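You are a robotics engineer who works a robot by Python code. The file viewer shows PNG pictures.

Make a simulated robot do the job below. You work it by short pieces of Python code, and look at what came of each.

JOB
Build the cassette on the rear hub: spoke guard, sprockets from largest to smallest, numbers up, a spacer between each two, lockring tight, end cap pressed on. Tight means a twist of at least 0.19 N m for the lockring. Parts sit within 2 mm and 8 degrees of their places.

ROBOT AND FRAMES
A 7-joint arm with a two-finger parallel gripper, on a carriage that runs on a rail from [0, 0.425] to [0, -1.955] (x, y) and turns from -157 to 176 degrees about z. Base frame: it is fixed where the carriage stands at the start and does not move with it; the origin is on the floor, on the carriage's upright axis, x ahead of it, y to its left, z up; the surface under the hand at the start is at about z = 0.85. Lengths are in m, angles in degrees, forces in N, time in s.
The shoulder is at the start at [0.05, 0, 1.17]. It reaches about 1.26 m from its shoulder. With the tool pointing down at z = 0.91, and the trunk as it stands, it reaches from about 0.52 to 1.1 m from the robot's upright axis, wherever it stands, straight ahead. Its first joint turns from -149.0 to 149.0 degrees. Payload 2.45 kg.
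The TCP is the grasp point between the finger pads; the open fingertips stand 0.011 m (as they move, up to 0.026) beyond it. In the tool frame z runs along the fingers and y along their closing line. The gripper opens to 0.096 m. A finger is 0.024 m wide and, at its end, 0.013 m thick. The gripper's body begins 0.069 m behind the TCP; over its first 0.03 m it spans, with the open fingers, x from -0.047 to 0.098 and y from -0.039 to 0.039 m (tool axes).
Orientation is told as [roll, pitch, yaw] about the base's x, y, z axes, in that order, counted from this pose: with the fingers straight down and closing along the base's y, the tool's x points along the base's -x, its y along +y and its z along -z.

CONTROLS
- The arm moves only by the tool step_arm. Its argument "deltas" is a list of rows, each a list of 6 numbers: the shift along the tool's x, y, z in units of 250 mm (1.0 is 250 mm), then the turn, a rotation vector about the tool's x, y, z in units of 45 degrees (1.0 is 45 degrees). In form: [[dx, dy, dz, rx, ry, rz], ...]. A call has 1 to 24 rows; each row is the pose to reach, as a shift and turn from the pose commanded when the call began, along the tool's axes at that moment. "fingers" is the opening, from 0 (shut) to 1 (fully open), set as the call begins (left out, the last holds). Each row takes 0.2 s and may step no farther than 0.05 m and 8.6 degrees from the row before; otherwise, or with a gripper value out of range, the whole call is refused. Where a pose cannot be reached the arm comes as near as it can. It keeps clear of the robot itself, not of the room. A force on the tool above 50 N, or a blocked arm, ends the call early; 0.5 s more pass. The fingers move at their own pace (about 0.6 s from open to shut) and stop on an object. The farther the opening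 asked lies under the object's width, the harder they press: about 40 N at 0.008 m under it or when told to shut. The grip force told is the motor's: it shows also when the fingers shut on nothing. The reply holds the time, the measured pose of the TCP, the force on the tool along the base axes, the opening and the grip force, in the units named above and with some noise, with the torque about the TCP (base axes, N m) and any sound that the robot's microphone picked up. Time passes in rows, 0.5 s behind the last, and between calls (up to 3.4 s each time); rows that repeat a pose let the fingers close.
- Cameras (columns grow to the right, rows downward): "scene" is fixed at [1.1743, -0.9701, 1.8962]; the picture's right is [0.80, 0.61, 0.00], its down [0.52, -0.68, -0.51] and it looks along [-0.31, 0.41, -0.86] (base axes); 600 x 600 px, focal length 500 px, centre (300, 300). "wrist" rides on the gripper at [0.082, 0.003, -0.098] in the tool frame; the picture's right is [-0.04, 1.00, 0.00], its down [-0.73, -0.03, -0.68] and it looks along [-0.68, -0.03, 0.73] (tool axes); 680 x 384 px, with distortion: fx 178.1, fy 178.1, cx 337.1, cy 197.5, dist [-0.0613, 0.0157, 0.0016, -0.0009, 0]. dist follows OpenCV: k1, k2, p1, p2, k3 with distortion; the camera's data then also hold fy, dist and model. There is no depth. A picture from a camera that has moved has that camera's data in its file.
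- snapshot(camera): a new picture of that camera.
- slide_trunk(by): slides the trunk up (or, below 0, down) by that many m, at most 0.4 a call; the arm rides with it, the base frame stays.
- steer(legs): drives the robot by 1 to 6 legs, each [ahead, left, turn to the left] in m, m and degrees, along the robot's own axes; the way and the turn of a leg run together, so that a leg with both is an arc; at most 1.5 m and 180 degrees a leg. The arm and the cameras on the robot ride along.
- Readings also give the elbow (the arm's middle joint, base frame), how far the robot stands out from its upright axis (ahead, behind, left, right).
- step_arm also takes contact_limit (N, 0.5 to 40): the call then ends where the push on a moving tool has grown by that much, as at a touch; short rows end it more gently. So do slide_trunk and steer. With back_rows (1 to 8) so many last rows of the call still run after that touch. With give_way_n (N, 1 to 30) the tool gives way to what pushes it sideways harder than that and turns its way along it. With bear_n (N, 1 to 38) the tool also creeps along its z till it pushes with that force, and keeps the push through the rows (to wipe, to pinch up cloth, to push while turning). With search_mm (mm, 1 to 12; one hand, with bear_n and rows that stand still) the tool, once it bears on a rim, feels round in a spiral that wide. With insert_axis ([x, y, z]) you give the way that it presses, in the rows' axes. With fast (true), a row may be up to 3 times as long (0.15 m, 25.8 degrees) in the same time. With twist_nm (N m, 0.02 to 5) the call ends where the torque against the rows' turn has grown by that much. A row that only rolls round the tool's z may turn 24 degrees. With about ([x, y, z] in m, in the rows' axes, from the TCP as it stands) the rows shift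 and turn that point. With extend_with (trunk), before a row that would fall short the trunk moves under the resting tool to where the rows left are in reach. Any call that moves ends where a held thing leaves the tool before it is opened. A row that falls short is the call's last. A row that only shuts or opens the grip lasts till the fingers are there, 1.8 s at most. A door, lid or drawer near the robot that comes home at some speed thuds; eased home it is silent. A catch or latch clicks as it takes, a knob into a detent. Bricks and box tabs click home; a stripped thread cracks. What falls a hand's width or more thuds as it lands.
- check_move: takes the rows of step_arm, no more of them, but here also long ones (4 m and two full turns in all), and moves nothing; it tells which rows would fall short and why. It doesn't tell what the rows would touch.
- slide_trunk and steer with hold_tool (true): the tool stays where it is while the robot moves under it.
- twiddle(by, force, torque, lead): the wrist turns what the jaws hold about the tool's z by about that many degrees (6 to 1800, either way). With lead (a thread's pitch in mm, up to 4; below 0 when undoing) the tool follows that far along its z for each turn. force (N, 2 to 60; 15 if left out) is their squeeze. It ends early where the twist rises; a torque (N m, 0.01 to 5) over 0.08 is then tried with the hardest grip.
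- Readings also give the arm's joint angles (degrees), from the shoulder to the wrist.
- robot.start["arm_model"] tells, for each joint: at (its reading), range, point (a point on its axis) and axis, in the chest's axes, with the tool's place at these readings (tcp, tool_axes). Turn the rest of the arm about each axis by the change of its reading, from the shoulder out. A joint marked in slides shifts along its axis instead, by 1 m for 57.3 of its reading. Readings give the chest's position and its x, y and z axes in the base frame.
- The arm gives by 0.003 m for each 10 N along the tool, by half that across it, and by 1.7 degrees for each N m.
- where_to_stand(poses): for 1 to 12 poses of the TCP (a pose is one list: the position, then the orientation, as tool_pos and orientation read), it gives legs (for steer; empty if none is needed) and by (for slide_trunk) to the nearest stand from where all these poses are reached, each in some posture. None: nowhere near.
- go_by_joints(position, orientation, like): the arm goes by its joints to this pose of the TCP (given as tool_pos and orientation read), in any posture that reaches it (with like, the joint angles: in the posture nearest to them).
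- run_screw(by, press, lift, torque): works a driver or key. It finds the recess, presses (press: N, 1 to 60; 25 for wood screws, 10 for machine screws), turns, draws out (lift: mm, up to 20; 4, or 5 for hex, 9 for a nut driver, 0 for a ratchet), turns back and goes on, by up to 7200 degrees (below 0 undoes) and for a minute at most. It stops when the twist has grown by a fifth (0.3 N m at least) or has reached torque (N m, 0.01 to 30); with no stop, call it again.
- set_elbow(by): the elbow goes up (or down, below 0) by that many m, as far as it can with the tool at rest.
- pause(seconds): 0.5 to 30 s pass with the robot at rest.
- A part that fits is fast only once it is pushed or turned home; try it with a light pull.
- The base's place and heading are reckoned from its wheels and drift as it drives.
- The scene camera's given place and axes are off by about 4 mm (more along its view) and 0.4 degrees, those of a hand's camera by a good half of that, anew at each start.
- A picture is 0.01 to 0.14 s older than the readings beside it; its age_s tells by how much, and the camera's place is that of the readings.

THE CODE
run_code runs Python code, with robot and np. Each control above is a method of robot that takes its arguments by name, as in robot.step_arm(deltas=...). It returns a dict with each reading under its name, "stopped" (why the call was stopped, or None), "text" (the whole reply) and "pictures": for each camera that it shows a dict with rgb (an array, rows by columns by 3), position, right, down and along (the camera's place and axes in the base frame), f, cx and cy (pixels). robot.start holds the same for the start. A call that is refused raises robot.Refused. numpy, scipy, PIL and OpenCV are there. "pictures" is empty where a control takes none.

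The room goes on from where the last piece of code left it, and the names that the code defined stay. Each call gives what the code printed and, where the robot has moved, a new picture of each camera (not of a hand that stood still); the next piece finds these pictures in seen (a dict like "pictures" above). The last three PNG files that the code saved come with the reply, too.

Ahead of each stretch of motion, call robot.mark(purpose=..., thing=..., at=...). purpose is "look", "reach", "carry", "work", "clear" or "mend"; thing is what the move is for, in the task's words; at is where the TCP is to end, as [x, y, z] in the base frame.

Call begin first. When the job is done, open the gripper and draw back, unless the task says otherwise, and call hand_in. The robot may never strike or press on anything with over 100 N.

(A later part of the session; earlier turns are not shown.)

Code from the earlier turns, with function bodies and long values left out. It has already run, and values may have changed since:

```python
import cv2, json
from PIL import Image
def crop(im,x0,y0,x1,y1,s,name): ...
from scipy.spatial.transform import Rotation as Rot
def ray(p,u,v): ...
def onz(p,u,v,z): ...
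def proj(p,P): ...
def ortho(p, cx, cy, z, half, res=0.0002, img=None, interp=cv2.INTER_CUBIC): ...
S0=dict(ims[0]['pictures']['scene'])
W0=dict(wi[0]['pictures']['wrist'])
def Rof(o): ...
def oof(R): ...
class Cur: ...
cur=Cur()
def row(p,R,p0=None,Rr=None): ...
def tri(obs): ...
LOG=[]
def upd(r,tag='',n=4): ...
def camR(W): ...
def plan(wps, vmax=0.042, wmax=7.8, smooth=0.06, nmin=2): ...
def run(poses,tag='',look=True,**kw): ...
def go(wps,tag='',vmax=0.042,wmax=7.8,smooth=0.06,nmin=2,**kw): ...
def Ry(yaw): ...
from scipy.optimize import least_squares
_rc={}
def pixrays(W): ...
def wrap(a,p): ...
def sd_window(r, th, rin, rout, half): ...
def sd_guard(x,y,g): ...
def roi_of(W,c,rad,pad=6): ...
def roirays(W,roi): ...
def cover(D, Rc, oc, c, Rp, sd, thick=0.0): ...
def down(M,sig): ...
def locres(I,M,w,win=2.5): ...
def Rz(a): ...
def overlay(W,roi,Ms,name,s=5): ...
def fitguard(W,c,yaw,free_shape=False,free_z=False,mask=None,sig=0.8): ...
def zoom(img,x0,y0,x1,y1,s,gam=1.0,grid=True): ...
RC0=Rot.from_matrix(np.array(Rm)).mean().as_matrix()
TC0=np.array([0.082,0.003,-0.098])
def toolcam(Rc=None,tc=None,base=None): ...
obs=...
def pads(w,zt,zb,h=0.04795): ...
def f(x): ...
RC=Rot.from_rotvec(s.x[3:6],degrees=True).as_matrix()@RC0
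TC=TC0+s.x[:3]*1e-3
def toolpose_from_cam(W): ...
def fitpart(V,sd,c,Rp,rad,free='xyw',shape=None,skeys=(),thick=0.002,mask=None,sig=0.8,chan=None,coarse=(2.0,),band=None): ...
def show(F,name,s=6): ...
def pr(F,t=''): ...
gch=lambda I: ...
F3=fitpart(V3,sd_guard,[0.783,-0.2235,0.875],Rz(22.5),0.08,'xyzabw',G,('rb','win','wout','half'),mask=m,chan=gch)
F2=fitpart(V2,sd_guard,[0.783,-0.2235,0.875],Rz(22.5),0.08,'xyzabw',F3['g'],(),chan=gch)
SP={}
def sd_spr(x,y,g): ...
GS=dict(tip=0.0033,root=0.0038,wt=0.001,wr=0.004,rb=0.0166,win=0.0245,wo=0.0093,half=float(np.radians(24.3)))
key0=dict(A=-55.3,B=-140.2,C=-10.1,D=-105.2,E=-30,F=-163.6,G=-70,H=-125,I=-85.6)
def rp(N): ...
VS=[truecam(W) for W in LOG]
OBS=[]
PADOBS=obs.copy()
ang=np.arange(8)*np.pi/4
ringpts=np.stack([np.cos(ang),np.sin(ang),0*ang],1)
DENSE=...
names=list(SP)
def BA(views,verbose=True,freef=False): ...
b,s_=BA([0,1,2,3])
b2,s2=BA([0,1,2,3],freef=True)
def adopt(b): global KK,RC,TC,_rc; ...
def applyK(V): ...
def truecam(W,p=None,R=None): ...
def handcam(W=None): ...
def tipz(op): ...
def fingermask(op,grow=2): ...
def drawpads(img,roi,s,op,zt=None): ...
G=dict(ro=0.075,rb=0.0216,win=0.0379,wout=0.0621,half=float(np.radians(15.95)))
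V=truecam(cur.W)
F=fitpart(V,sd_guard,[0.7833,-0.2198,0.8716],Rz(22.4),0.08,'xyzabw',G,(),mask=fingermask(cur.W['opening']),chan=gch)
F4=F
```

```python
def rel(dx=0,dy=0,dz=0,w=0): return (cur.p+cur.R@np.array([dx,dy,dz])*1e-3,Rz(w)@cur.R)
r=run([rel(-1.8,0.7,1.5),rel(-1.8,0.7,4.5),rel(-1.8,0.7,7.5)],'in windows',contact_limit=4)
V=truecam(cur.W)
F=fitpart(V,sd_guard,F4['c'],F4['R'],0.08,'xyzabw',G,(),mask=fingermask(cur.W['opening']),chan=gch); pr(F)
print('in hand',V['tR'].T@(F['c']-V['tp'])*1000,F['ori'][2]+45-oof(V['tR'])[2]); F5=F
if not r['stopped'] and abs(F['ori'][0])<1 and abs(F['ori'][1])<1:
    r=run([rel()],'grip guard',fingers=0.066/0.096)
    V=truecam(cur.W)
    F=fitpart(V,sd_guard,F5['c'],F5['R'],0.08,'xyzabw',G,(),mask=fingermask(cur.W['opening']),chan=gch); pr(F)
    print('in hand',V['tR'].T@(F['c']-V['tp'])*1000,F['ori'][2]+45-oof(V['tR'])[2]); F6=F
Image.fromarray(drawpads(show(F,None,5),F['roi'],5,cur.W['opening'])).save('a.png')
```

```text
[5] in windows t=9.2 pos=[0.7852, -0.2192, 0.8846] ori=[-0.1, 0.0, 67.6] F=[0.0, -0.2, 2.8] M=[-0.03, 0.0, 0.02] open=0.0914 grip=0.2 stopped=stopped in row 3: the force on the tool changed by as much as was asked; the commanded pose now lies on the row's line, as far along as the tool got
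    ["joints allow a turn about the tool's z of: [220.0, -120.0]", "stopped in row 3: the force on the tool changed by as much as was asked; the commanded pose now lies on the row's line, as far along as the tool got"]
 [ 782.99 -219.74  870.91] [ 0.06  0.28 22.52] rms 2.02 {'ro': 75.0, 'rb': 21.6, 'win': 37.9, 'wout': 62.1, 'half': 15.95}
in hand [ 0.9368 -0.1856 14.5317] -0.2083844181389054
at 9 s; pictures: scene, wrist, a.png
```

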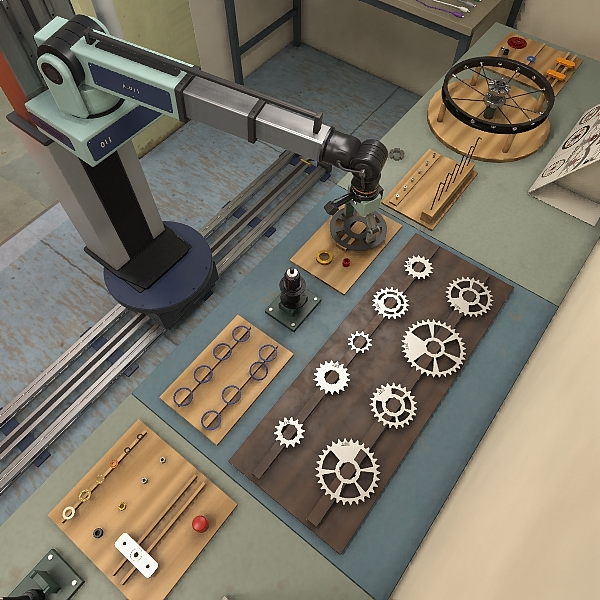

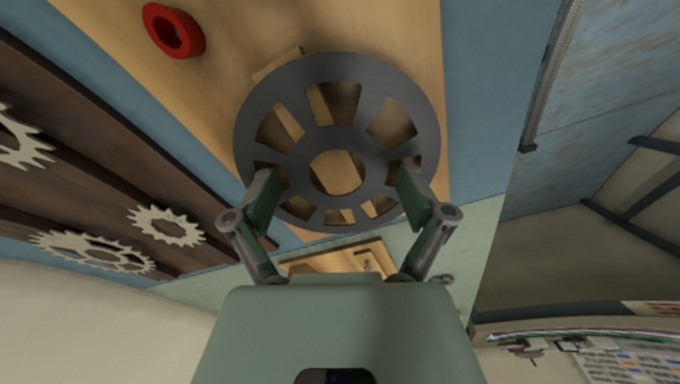

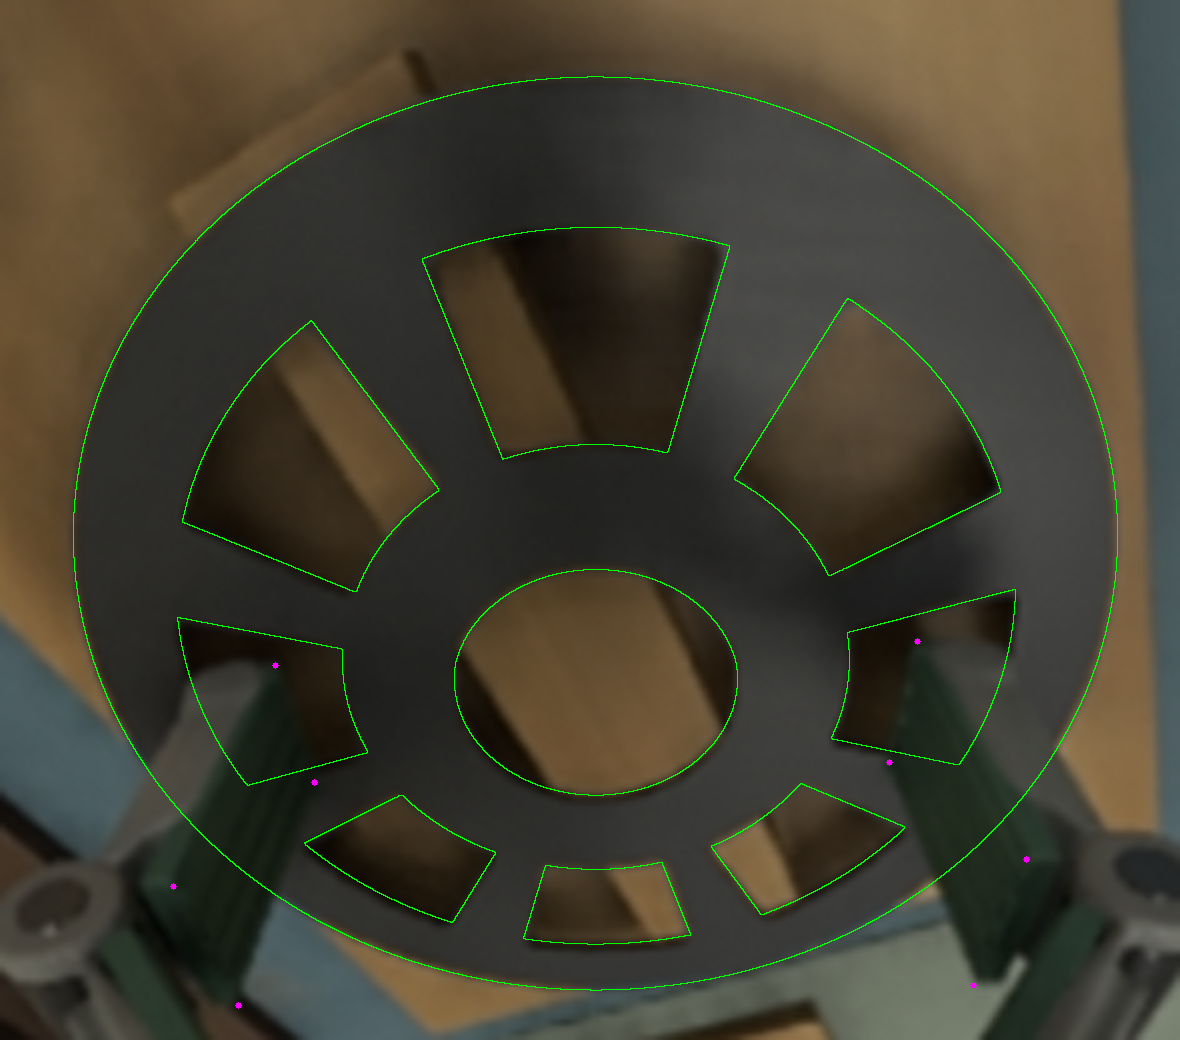

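```python
import re
def run(poses,tag='',look=True,**kw):
    for i in range(0,len(poses),24):
        ch=poses[i:i+24]
        r=robot.step_arm(deltas=[row(p,R) for p,R in ch],**kw)
        if r['stopped']:
            # commanded pose lies on the rows' line: nearest point to the measured pose
            ws=r['pictures'].get('wrist'); mp=np.array(r['tool_pos']); mR=Rof(r['orientation'])
            if ws is not None:
                q,Q=toolpose_from_cam(ws); mp=0.5*(mp+q); mR=Q
            seq=[(cur.p,cur.R)]+list(ch); best=None
            for (pa,Ra),(pb,Rb) in zip(seq[:-1],seq[1:]):
                rv=Rot.from_matrix(Ra.T@Rb).as_rotvec()
                for t in np.linspace(0,1,41):
                    p=pa+t*(pb-pa); R=Ra@Rot.from_rotvec(t*rv).as_matrix()
                    e=np.linalg.norm(p-mp)**2+(0.1*Rot.from_matrix(R.T@mR).magnitude())**2
                    if best is None or e<best[0]: best=(e,p,R)
            cur.p,cur.R=(best[1],best[2]) if best[0]<0.004**2 else (mp,mR); break
        cur.p,cur.R=ch[-1][0].copy(),ch[-1][1].copy()
    W=upd(r,tag,n=4 if look else 1)
    extra=[l for l in r['text'].split('\n') if l.split(':')[0] not in ('clock','tool_pos','orientation','wrist_force','moment','opening','grip_force','joint angles','elbow','trunk travel left (down, up)','robot x, y, heading','stands out','chest position','chest axes',"joints allow a turn about the tool's z of") and l!=r['stopped']]
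    if extra: print('   ',extra)
    q,Q=toolpose_from_cam(W); print('    cmd',(cur.p*1000).round(1),oof(cur.R).round(2),'cam-pose',(q*1000).round(1),oof(Q).round(2))
    return r
cur.R=Ry(67.35); cur.p=np.array([0.7833,-0.2202,0.8875])+cur.R@np.array([-1.8,0.7,2.4])*1e-3
r=run([rel(1.3,0,-1.2),rel(2.7,-0.1,-0.8),rel(2.7,-0.1,2.0),rel(2.7,-0.1,4.5)],'in windows',contact_limit=4)
V=truecam(cur.W)
F=fitpart(V,sd_guard,F4['c'],F4['R'],0.08,'xyzabw',G,(),mask=fingermask(cur.W['opening']),chan=gch); pr(F)
print('in hand',V['tR'].T@(F['c']-V['tp'])*1000,F['ori'][2]+45-oof(V['tR'])[2]); F6=F
Image.fromarray(drawpads(show(F,None,5),F['roi'],5,cur.W['opening'])).save('a.png')
```

```text
[6] in windows t=10.8 pos=[0.7838, -0.2191, 0.8847] ori=[-0.1, 0.0, 67.6] F=[0.7, 0.1, 1.5] M=[0.02, -0.01, 0.0] open=0.0909 grip=0.6 stopped=stopped in row 4: the force on the tool changed by as much as was asked; the commanded pose now lies on the row's line, as far along as the tool got
    cmd [ 783.3 -218.4  885.2] [ 0.    0.   67.35] cam-pose [ 782.4 -219.4  885.1] [-0.01 -0.04 67.59]
 [ 783.   -219.76  870.48] [ 0.01  0.28 22.4 ] rms 1.93 {'ro': 75.0, 'rb': 21.6, 'win': 37.9, 'wout': 62.1, 'half': 15.95}
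in hand [ 0.1151 -0.7284 14.5716] -0.19006505729120704
at 11 s; pictures: scene, wrist, a.png
```

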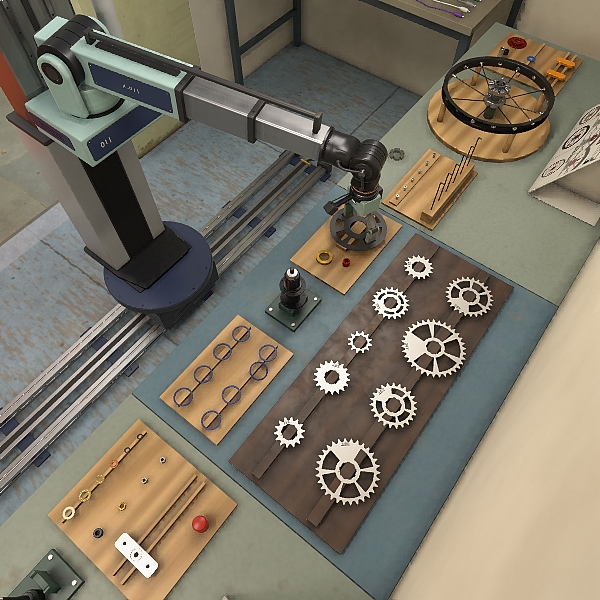

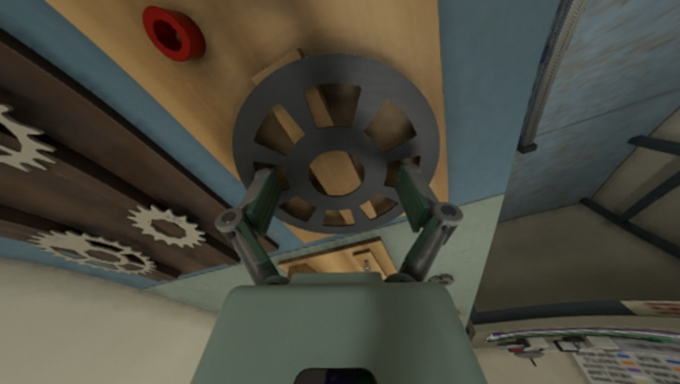

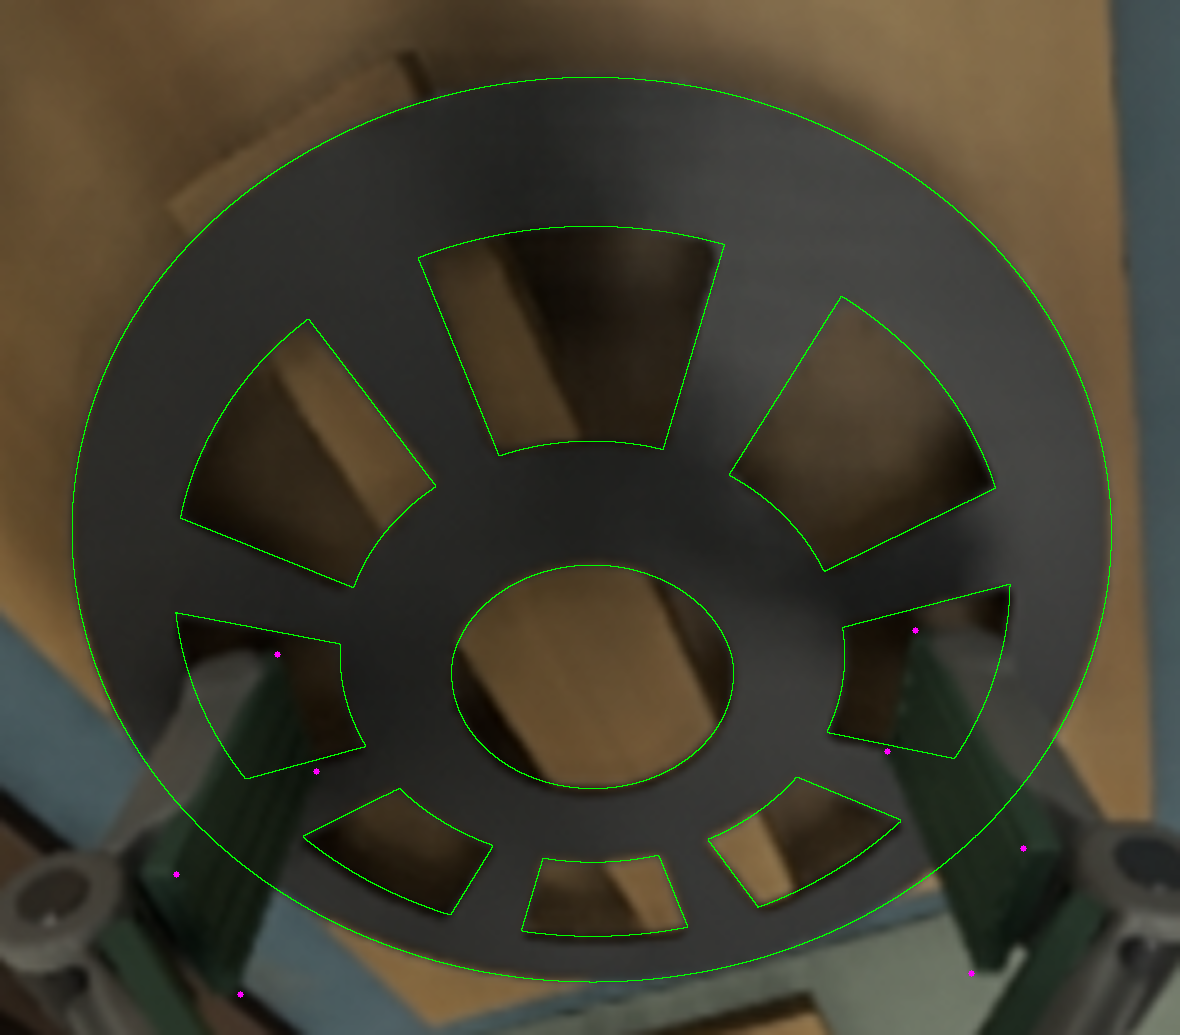

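```python
robot.mark(purpose='mend',thing='spoke guard',at=[0.782,-0.222,0.881])
cur.p=np.array([0.7823,-0.2208,0.8852])
r=run([rel(0.5,-0.2,-1.5),rel(2.2,-0.5,-1.5)],'recentre',fingers=0.093/0.096)
def gfit(Fp):
    V=truecam(cur.W)
    F=fitpart(V,sd_guard,Fp['c'],Fp['R'],0.08,'xyzabw',G,(),mask=fingermask(cur.W['opening']),chan=gch); pr(F)
    print('in hand',V['tR'].T@(F['c']-V['tp'])*1000,F['ori'][2]+45-oof(V['tR'])[2])
    Image.fromarray(drawpads(show(F,None,5),F['roi'],5,cur.W['opening'])).save('a.png'); return F
F7=gfit(F6)
Image.fromarray(zoom(cur.W['rgb'],240,150,440,210,7.5,0.55)).save('b.png')
```

```text
[7] recentre t=11.6 pos=[0.7821, -0.2225, 0.886] ori=[-0.1, 0.0, 67.6] F=[-0.3, 0.3, -0.2] M=[0.01, -0.02, 0.02] open=0.0909 grip=0.1 stopped=None
    cmd [ 781.9 -223.   886.7] [ 0.    0.   67.35] cam-pose [ 781.1 -222.7  887.2] [ 0.02 -0.03 67.57]
 [ 782.22 -220.05  871.59] [ 0.07  0.29 22.42] rms 2.07 {'ro': 75.0, 'rb': 21.6, 'win': 37.9, 'wout': 62.1, 'half': 15.95}
in hand [-2.8324 -0.0006 15.6601] -0.15541690262648444
at 12 s; pictures: scene, wrist, a.png, b.png
```

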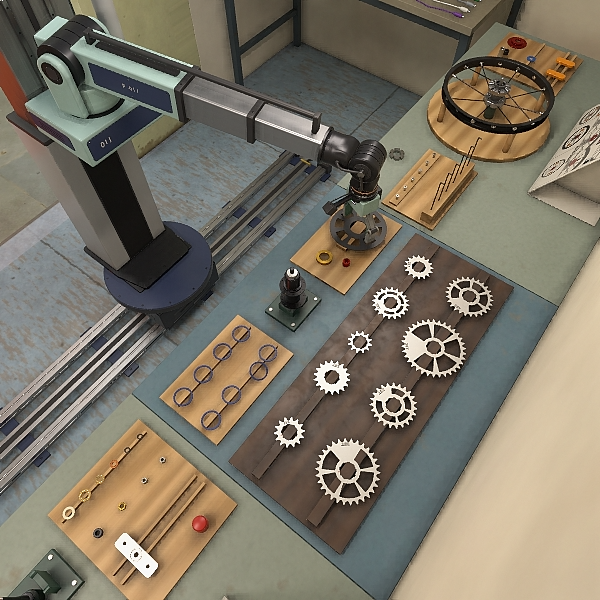

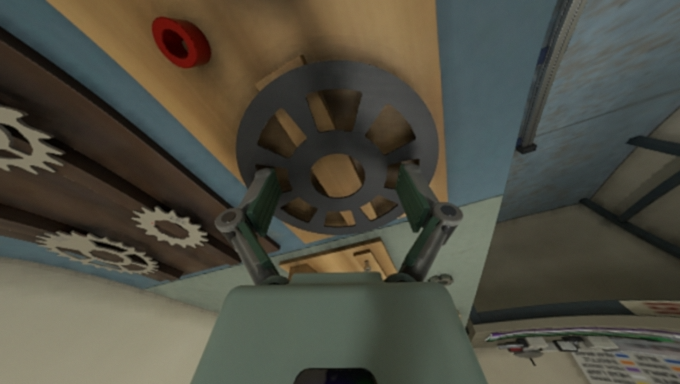

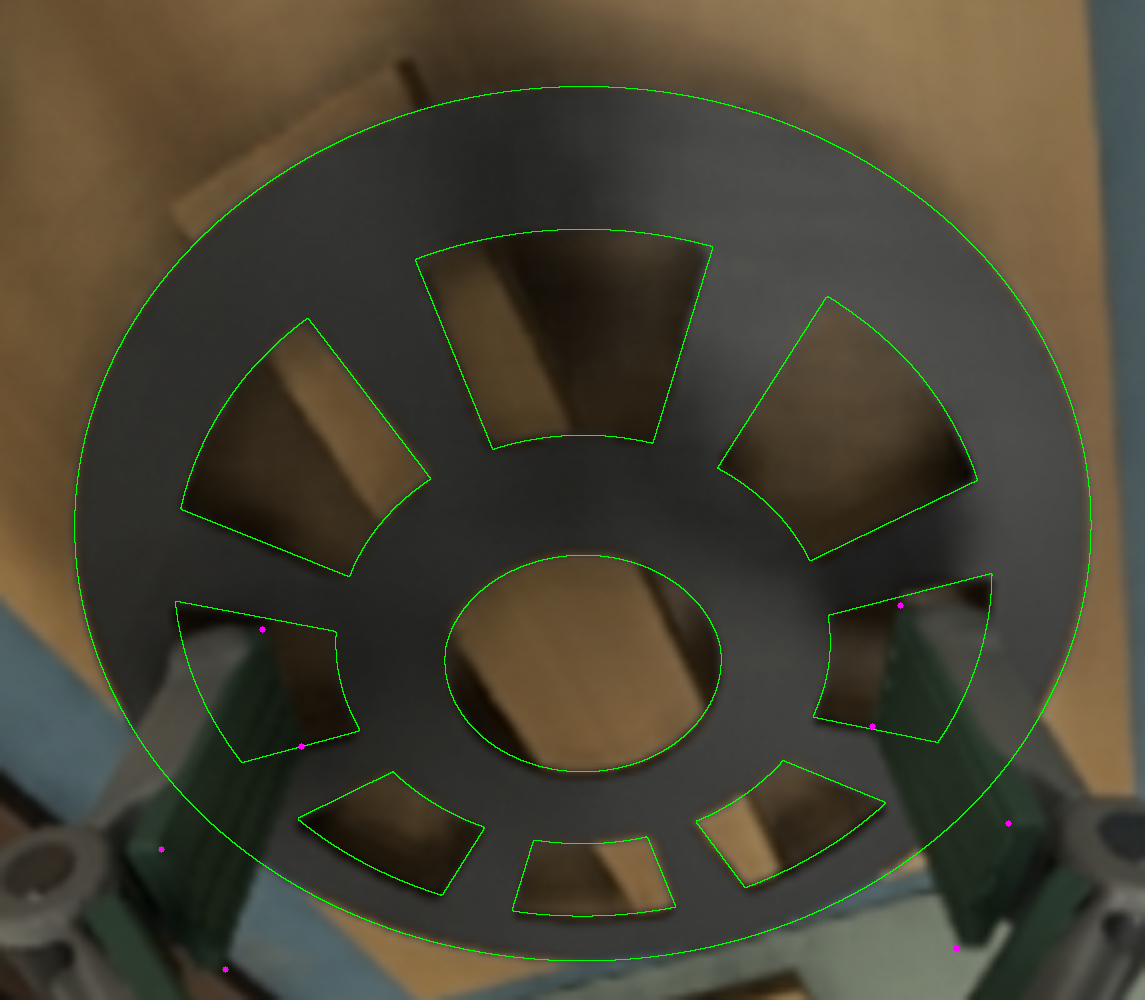

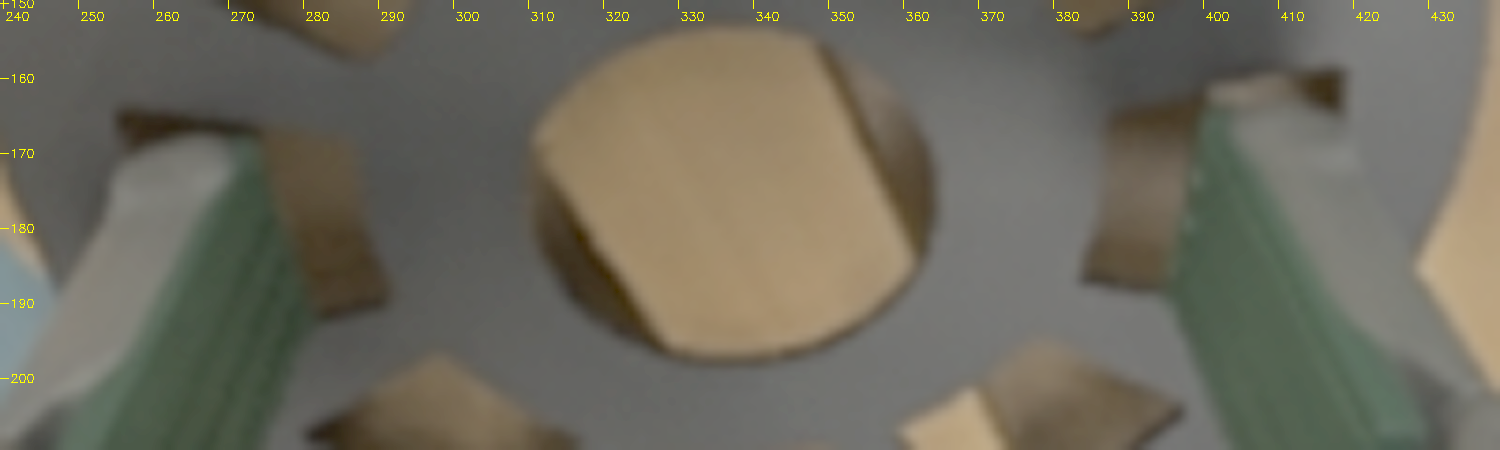

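```python
robot.mark(purpose='reach',thing='spoke guard',at=[0.782,-0.223,0.881])
r=run([rel(0,0,2.5),rel(0,0,5.0)],'in windows',contact_limit=4)
F8=gfit(F7)
Image.fromarray(zoom(cur.W['rgb'],240,150,440,210,7.5,0.55)).save('b.png')
```

```text
[8] in windows t=12.8 pos=[0.7825, -0.2237, 0.8843] ori=[-0.1, 0.0, 67.6] F=[0.2, -0.3, 1.6] M=[0.03, 0.03, -0.01] open=0.0909 grip=0.6 stopped=stopped in row 2: the force on the tool changed by as much as was asked; the commanded pose now lies on the row's line, as far along as the tool got
    cmd [ 781.9 -223.   884.3] [ 0.    0.   67.35] cam-pose [ 782.1 -222.8  886.4] [ 0.    0.02 67.59]
 [ 783.16 -220.13  871.77] [ 0.03  0.29 22.42] rms 2.05 {'ro': 75.0, 'rb': 21.6, 'win': 37.9, 'wout': 62.1, 'half': 15.95}
in hand [-2.849   0.0392 14.5935] -0.17911727074522332
at 13 s; pictures: scene, wrist, a.png, b.png
```

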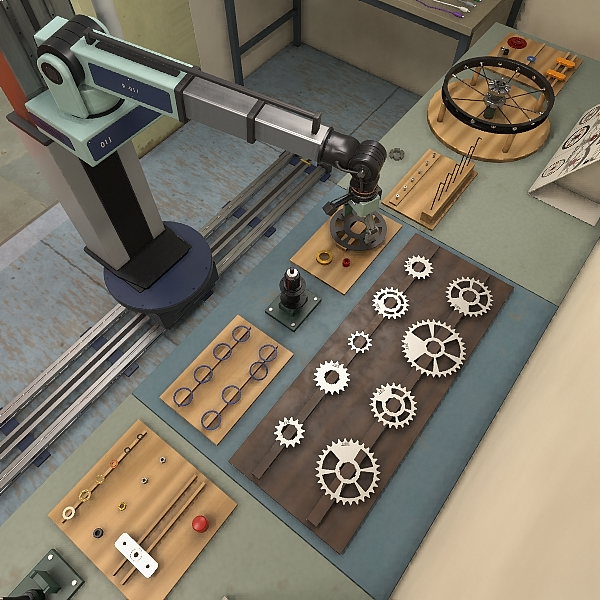

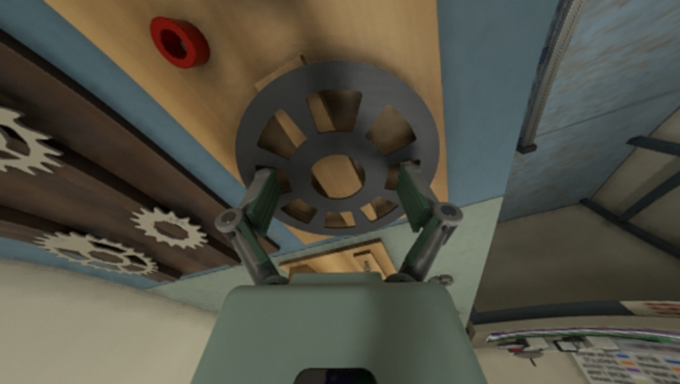

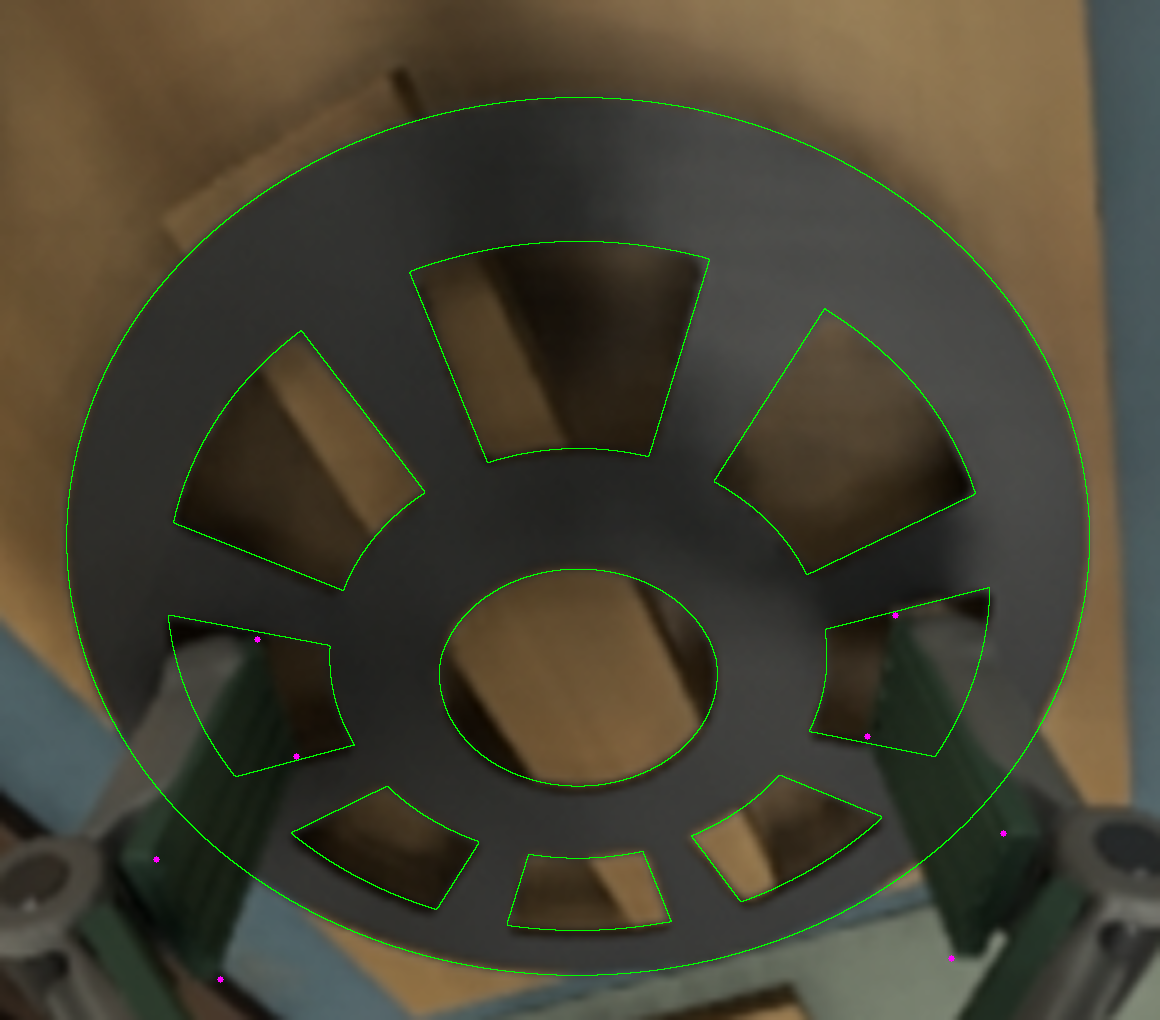

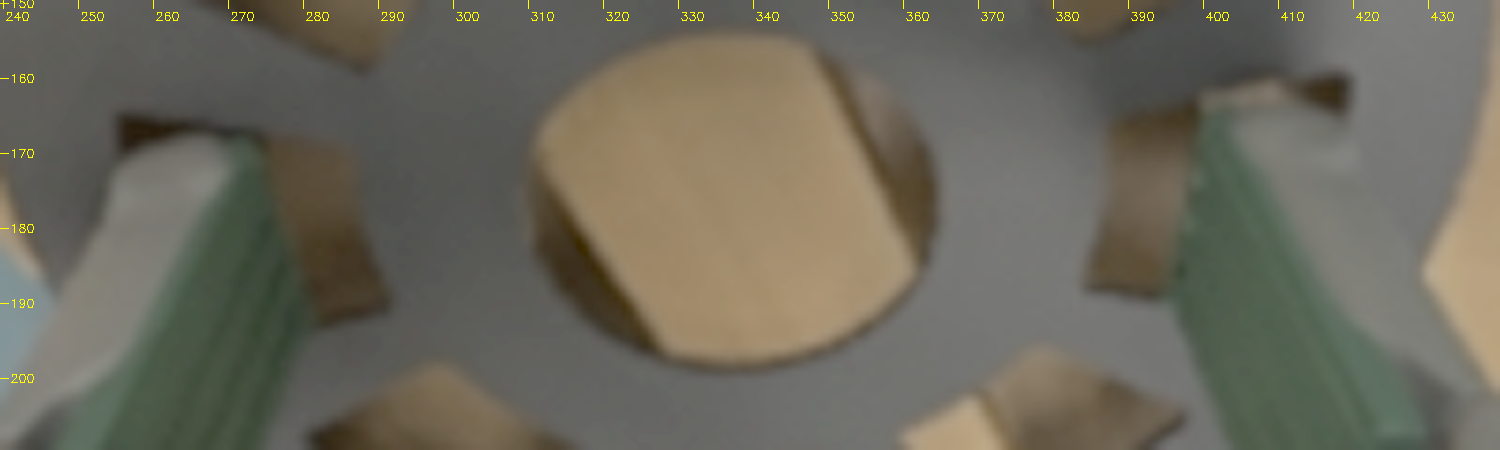

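```python
robot.mark(purpose='mend',thing='spoke guard',at=[0.782,-0.222,0.881])
r=run([rel(-0.7,0,-0.6),rel(-1.4,0,-0.6)],'recentre',fingers=0.0946/0.096)
F9=gfit(F8)
Image.fromarray(zoom(cur.W['rgb'],240,150,440,210,7.5,0.55)).save('b.png')
```

```text
[9] recentre t=13.5 pos=[0.7835, -0.2223, 0.8852] ori=[-0.1, 0.0, 67.6] F=[-0.2, -0.3, -0.5] M=[0.01, 0.02, 0.04] open=0.0948 grip=0.0 stopped=None
    cmd [ 782.5 -221.7  884.9] [ 0.    0.   67.35] cam-pose [ 781.4 -221.8  884.9] [ 0.03 -0.07 67.59]
 [ 782.27 -220.54  870.35] [ 0.08  0.25 22.41] rms 2.02 {'ro': 75.0, 'rb': 21.6, 'win': 37.9, 'wout': 62.1, 'half': 15.95}
in hand [-1.4667 -0.3056 14.5615] -0.18094572087433392
at 14 s; pictures: scene, wrist, a.png, b.png
```

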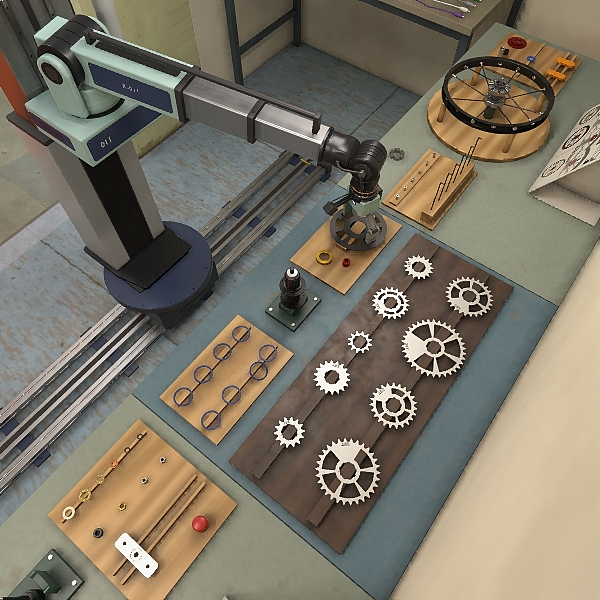

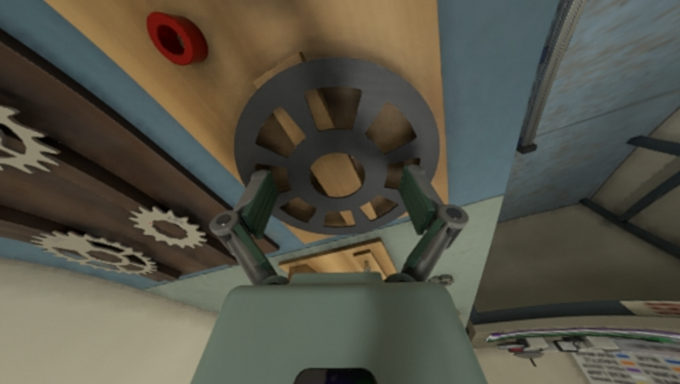

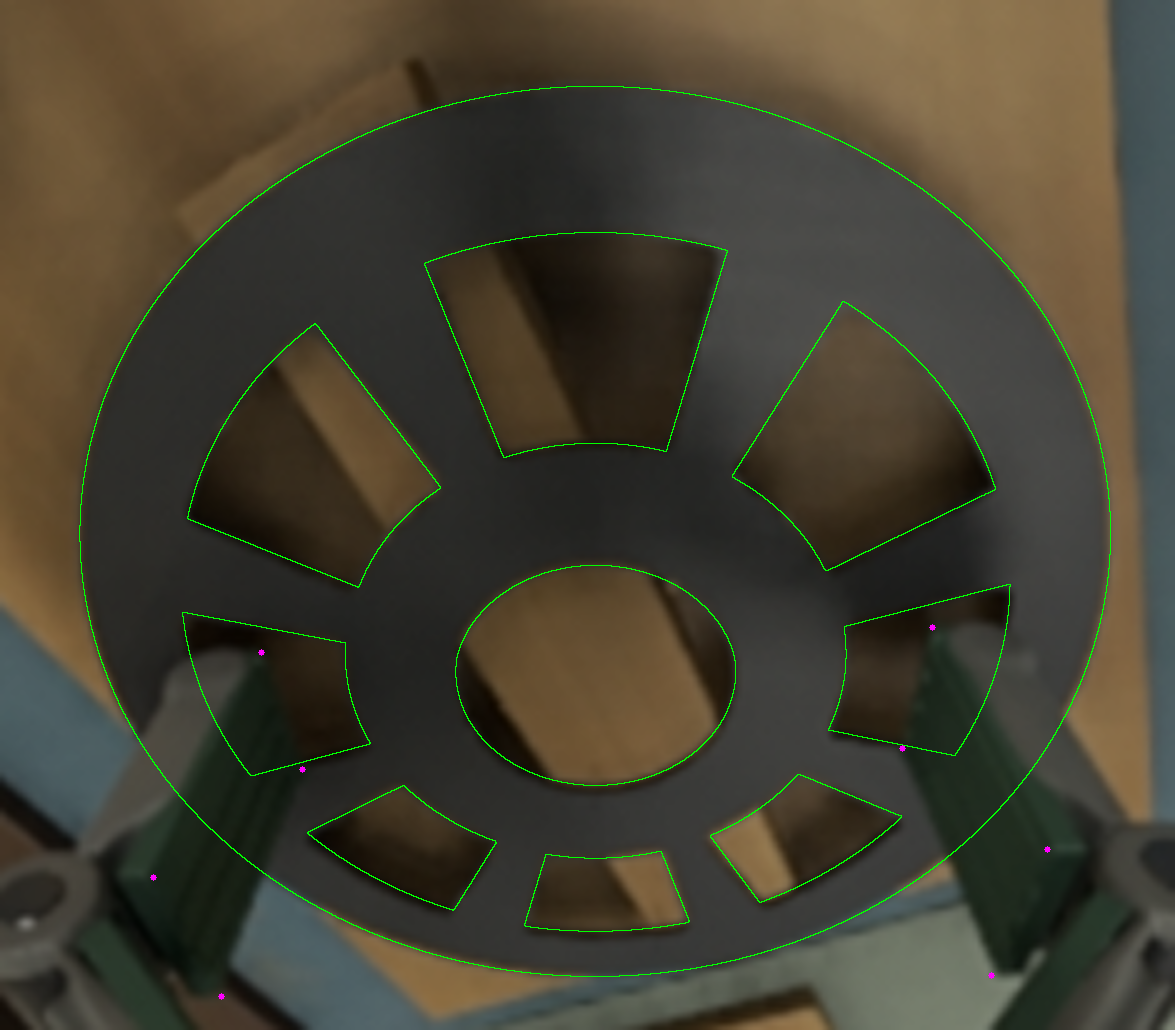

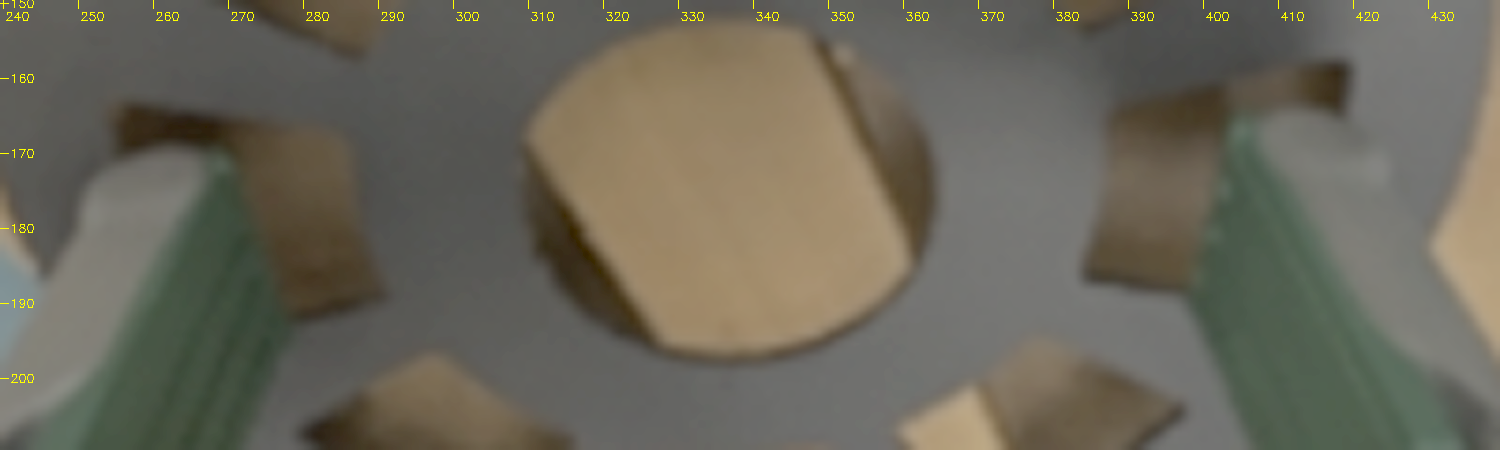

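```python
robot.mark(purpose='reach',thing='spoke guard',at=[0.782,-0.222,0.879])
r=run([rel(0.2,0,2.5),rel(0.2,0,5.5)],'in windows',contact_limit=6)
F10=gfit(F9)
Image.fromarray(zoom(cur.W['rgb'],240,150,440,210,7.5,0.55)).save('b.png')
```

```text
[10] in windows t=14.8 pos=[0.7819, -0.2219, 0.8863] ori=[-0.1, -0.3, 67.6] F=[1.4, 1.1, 10.5] M=[-0.11, -0.12, 0.02] open=0.0863 grip=6.6 stopped=stopped in row 2: the force on the tool changed by as much as was asked; the commanded pose now lies on the row's line, as far along as the tool got
    cmd [ 782.5 -221.7  884.9] [ 0.    0.   67.35] cam-pose [ 781.6 -220.4  887.9] [-0.09 -0.13 67.67]
 [ 783.25 -219.41  872.97] [ 0.02  0.13 22.52] rms 2.08 {'ro': 75.0, 'rb': 21.6, 'win': 37.9, 'wout': 62.1, 'half': 15.95}
in hand [-1.5653 -1.1488 14.9229] -0.1574770852614904
at 15 s; pictures: scene, wrist, a.png, b.png
```

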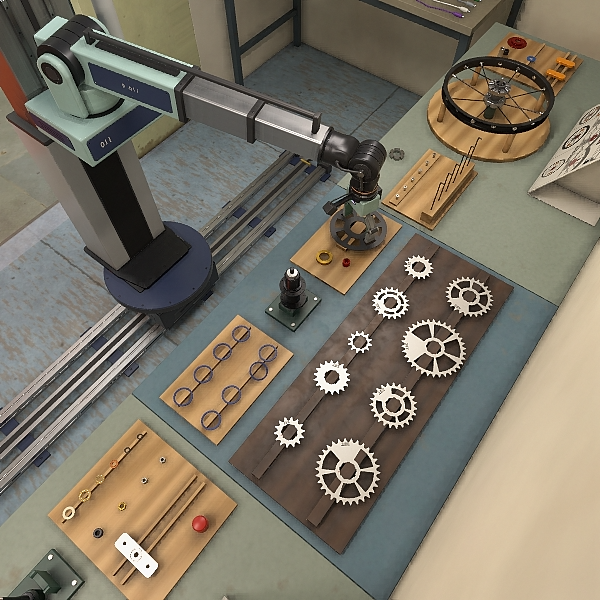

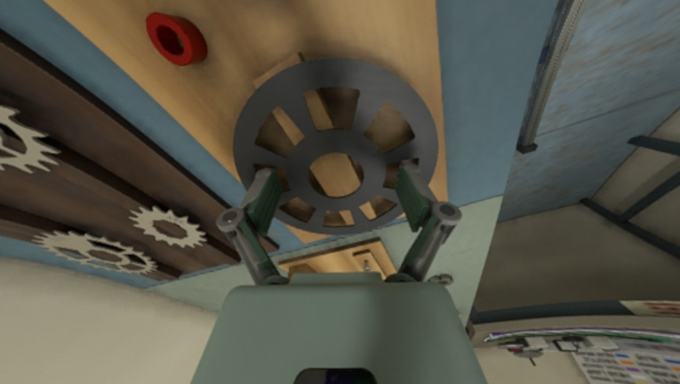

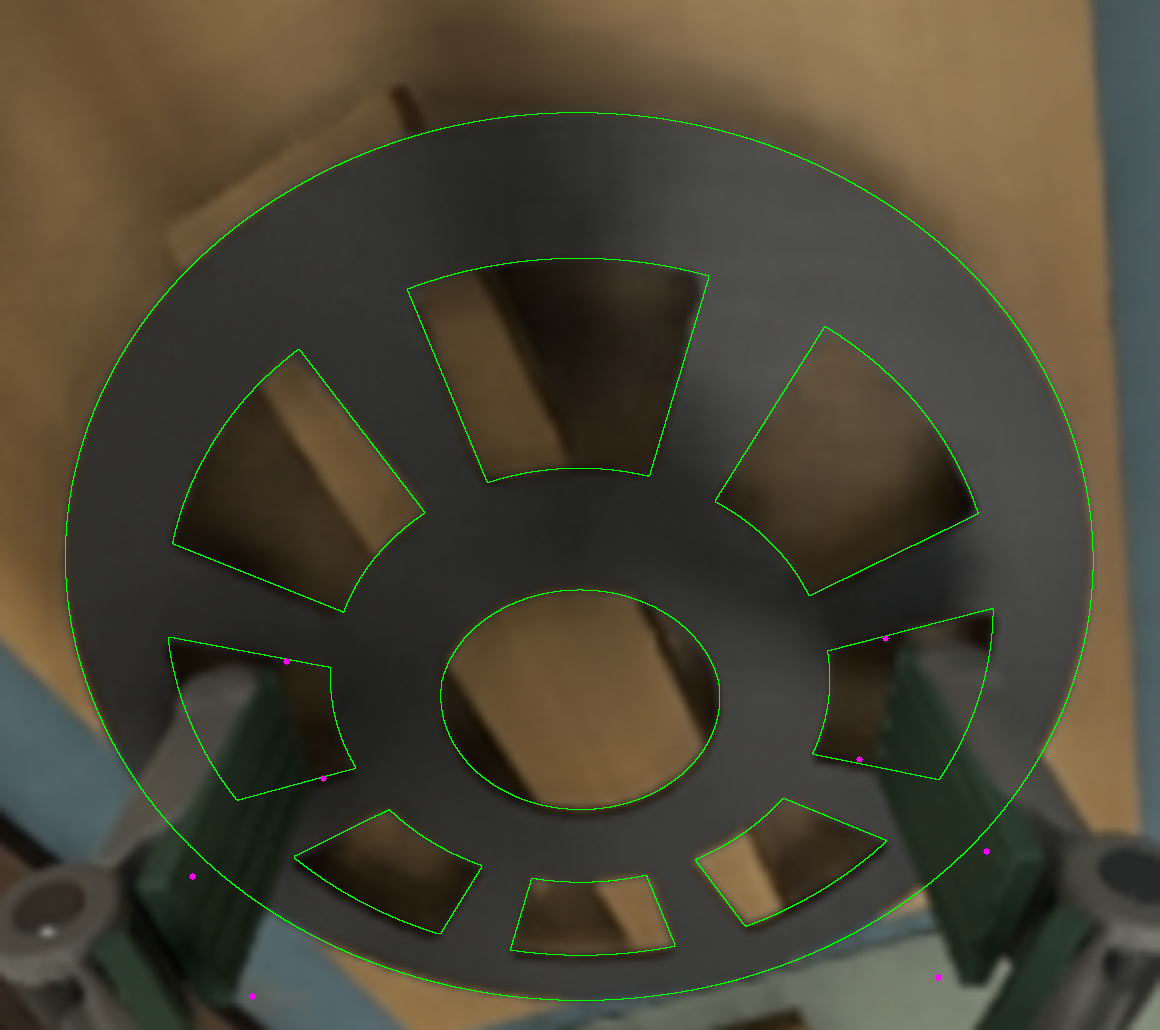

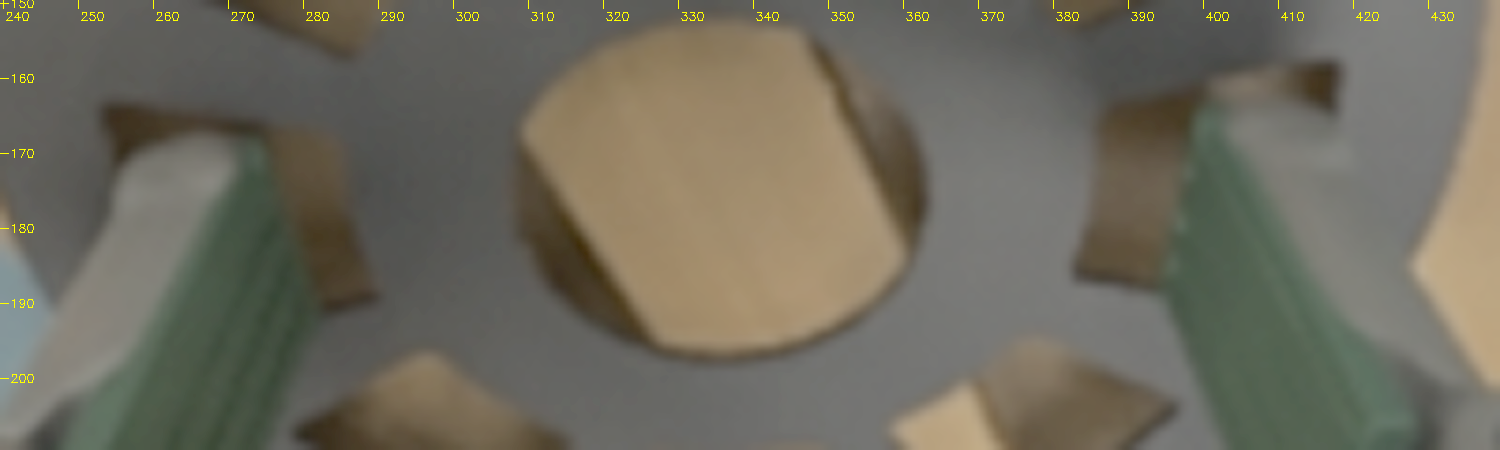

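```python
TC=TC+np.array([0.002,0,-0.0014]); print(TC)
def tipz(op):
    L=0.055; s0=np.sin(np.radians(44.6)); s=s0-(0.096-op)/2/L
    return 0.0108+L*(np.sqrt(1-s*s)-np.cos(np.radians(44.6)))
def pads(w,zt,zb,h=0.04795): return np.array([[sx*w/2,sy*h,z] for sy in (-1,1) for z in (zt,zb) for sx in (1,-1)])
def drawpads(img,roi,s,op,zt=None):
    T=handcam(); zt=tipz(op) if zt is None else zt; P=proj(T,pads(0.023,zt,zt-0.0435,op/2+0.0012))
    for q in P: cv2.circle(img,(int((q[0]-roi[0]+.5)*s),int((q[1]-roi[1]+.5)*s)),3,(255,0,255),-1)
    return img
def Rl(yaw,lean): return Ry(yaw)@Rot.from_euler('y',lean,degrees=True).as_matrix()
cg=np.array([0.7823,-0.2218,0.8727]); Rg=Rl(67.35,30); xh=Ry(67.35)[:,0]
def tcp_for(pt,R,local): return np.array(pt)-R@np.array(local)
pA=tcp_for(cg+xh*-0.0039+[0,0,0.005],Rg,[-0.012,0,tipz(0.084)])
print(pA,robot.check_move(deltas=[row(pA,Rg)])['text'])
robot.mark(purpose='mend',thing='spoke guard',at=list(pA-[0,0,0.0087]))
r=go([(cur.p+[0,0,0.011],Rl(67.35,4)),(pA+[0,0,0.002],Rl(67.35,24)),(pA,Rg)],'lean',vmax=0.012,fingers=0.084/0.096,smooth=0.03)
def gfit(c,R):
    V=truecam(cur.W)
    F=fitpart(V,sd_guard,c,R,0.08,'xyzabw',G,(),mask=fingermask(cur.W['opening']),chan=gch); pr(F)
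    F['hc']=V['tR'].T@(F['c']-V['tp']); F['hR']=V['tR'].T@F['R']
    print('in hand',F['hc']*1000)
    Image.fromarray(drawpads(show(F,None,4),F['roi'],4,cur.W['opening'])).save('a.png'); return F
F11=gfit(cg,F10['R'])
V=F11['V']
for sy in (-1,1): print('corner rel guard',Ry(67.5).T@(V['tp']+V['tR']@np.array([-0.012,sy*cur.W['opening']/2,tipz(cur.W['opening'])])-F11['c'])*1000)
```

```text
[ 0.082   0.0026 -0.0958]
[ 0.7829 -0.2204  0.8975] every row is in reach
[11] lean t=16.0 pos=[0.7807, -0.2221, 0.8913] ori=[-0.2, 3.0, 67.3] F=[-1.1, -0.4, 0.0] M=[-0.02, 0.04, 0.01] open=0.0842 grip=0.2 stopped=stopped in row 4: the held thing left the tool; the commanded pose is now the measured one
    cmd [ 782.5 -221.7  891.9] [ 0.    2.63 67.35] cam-pose [ 781.5 -221.1  891.2] [-0.2   3.07 67.31]
 [ 783.15 -220.74  871.95] [-0.03  0.21 22.69] rms 2.11 {'ro': 75.0, 'rb': 21.6, 'win': 37.9, 'wout': 62.1, 'half': 15.95}
in hand [-1.9725 -1.2869 19.1308]
corner rel guard [-10.0613 -40.8352  -2.8798]
corner rel guard [-10.3248  43.3639  -2.5921]
at 16 s; pictures: scene, wrist, a.png
```

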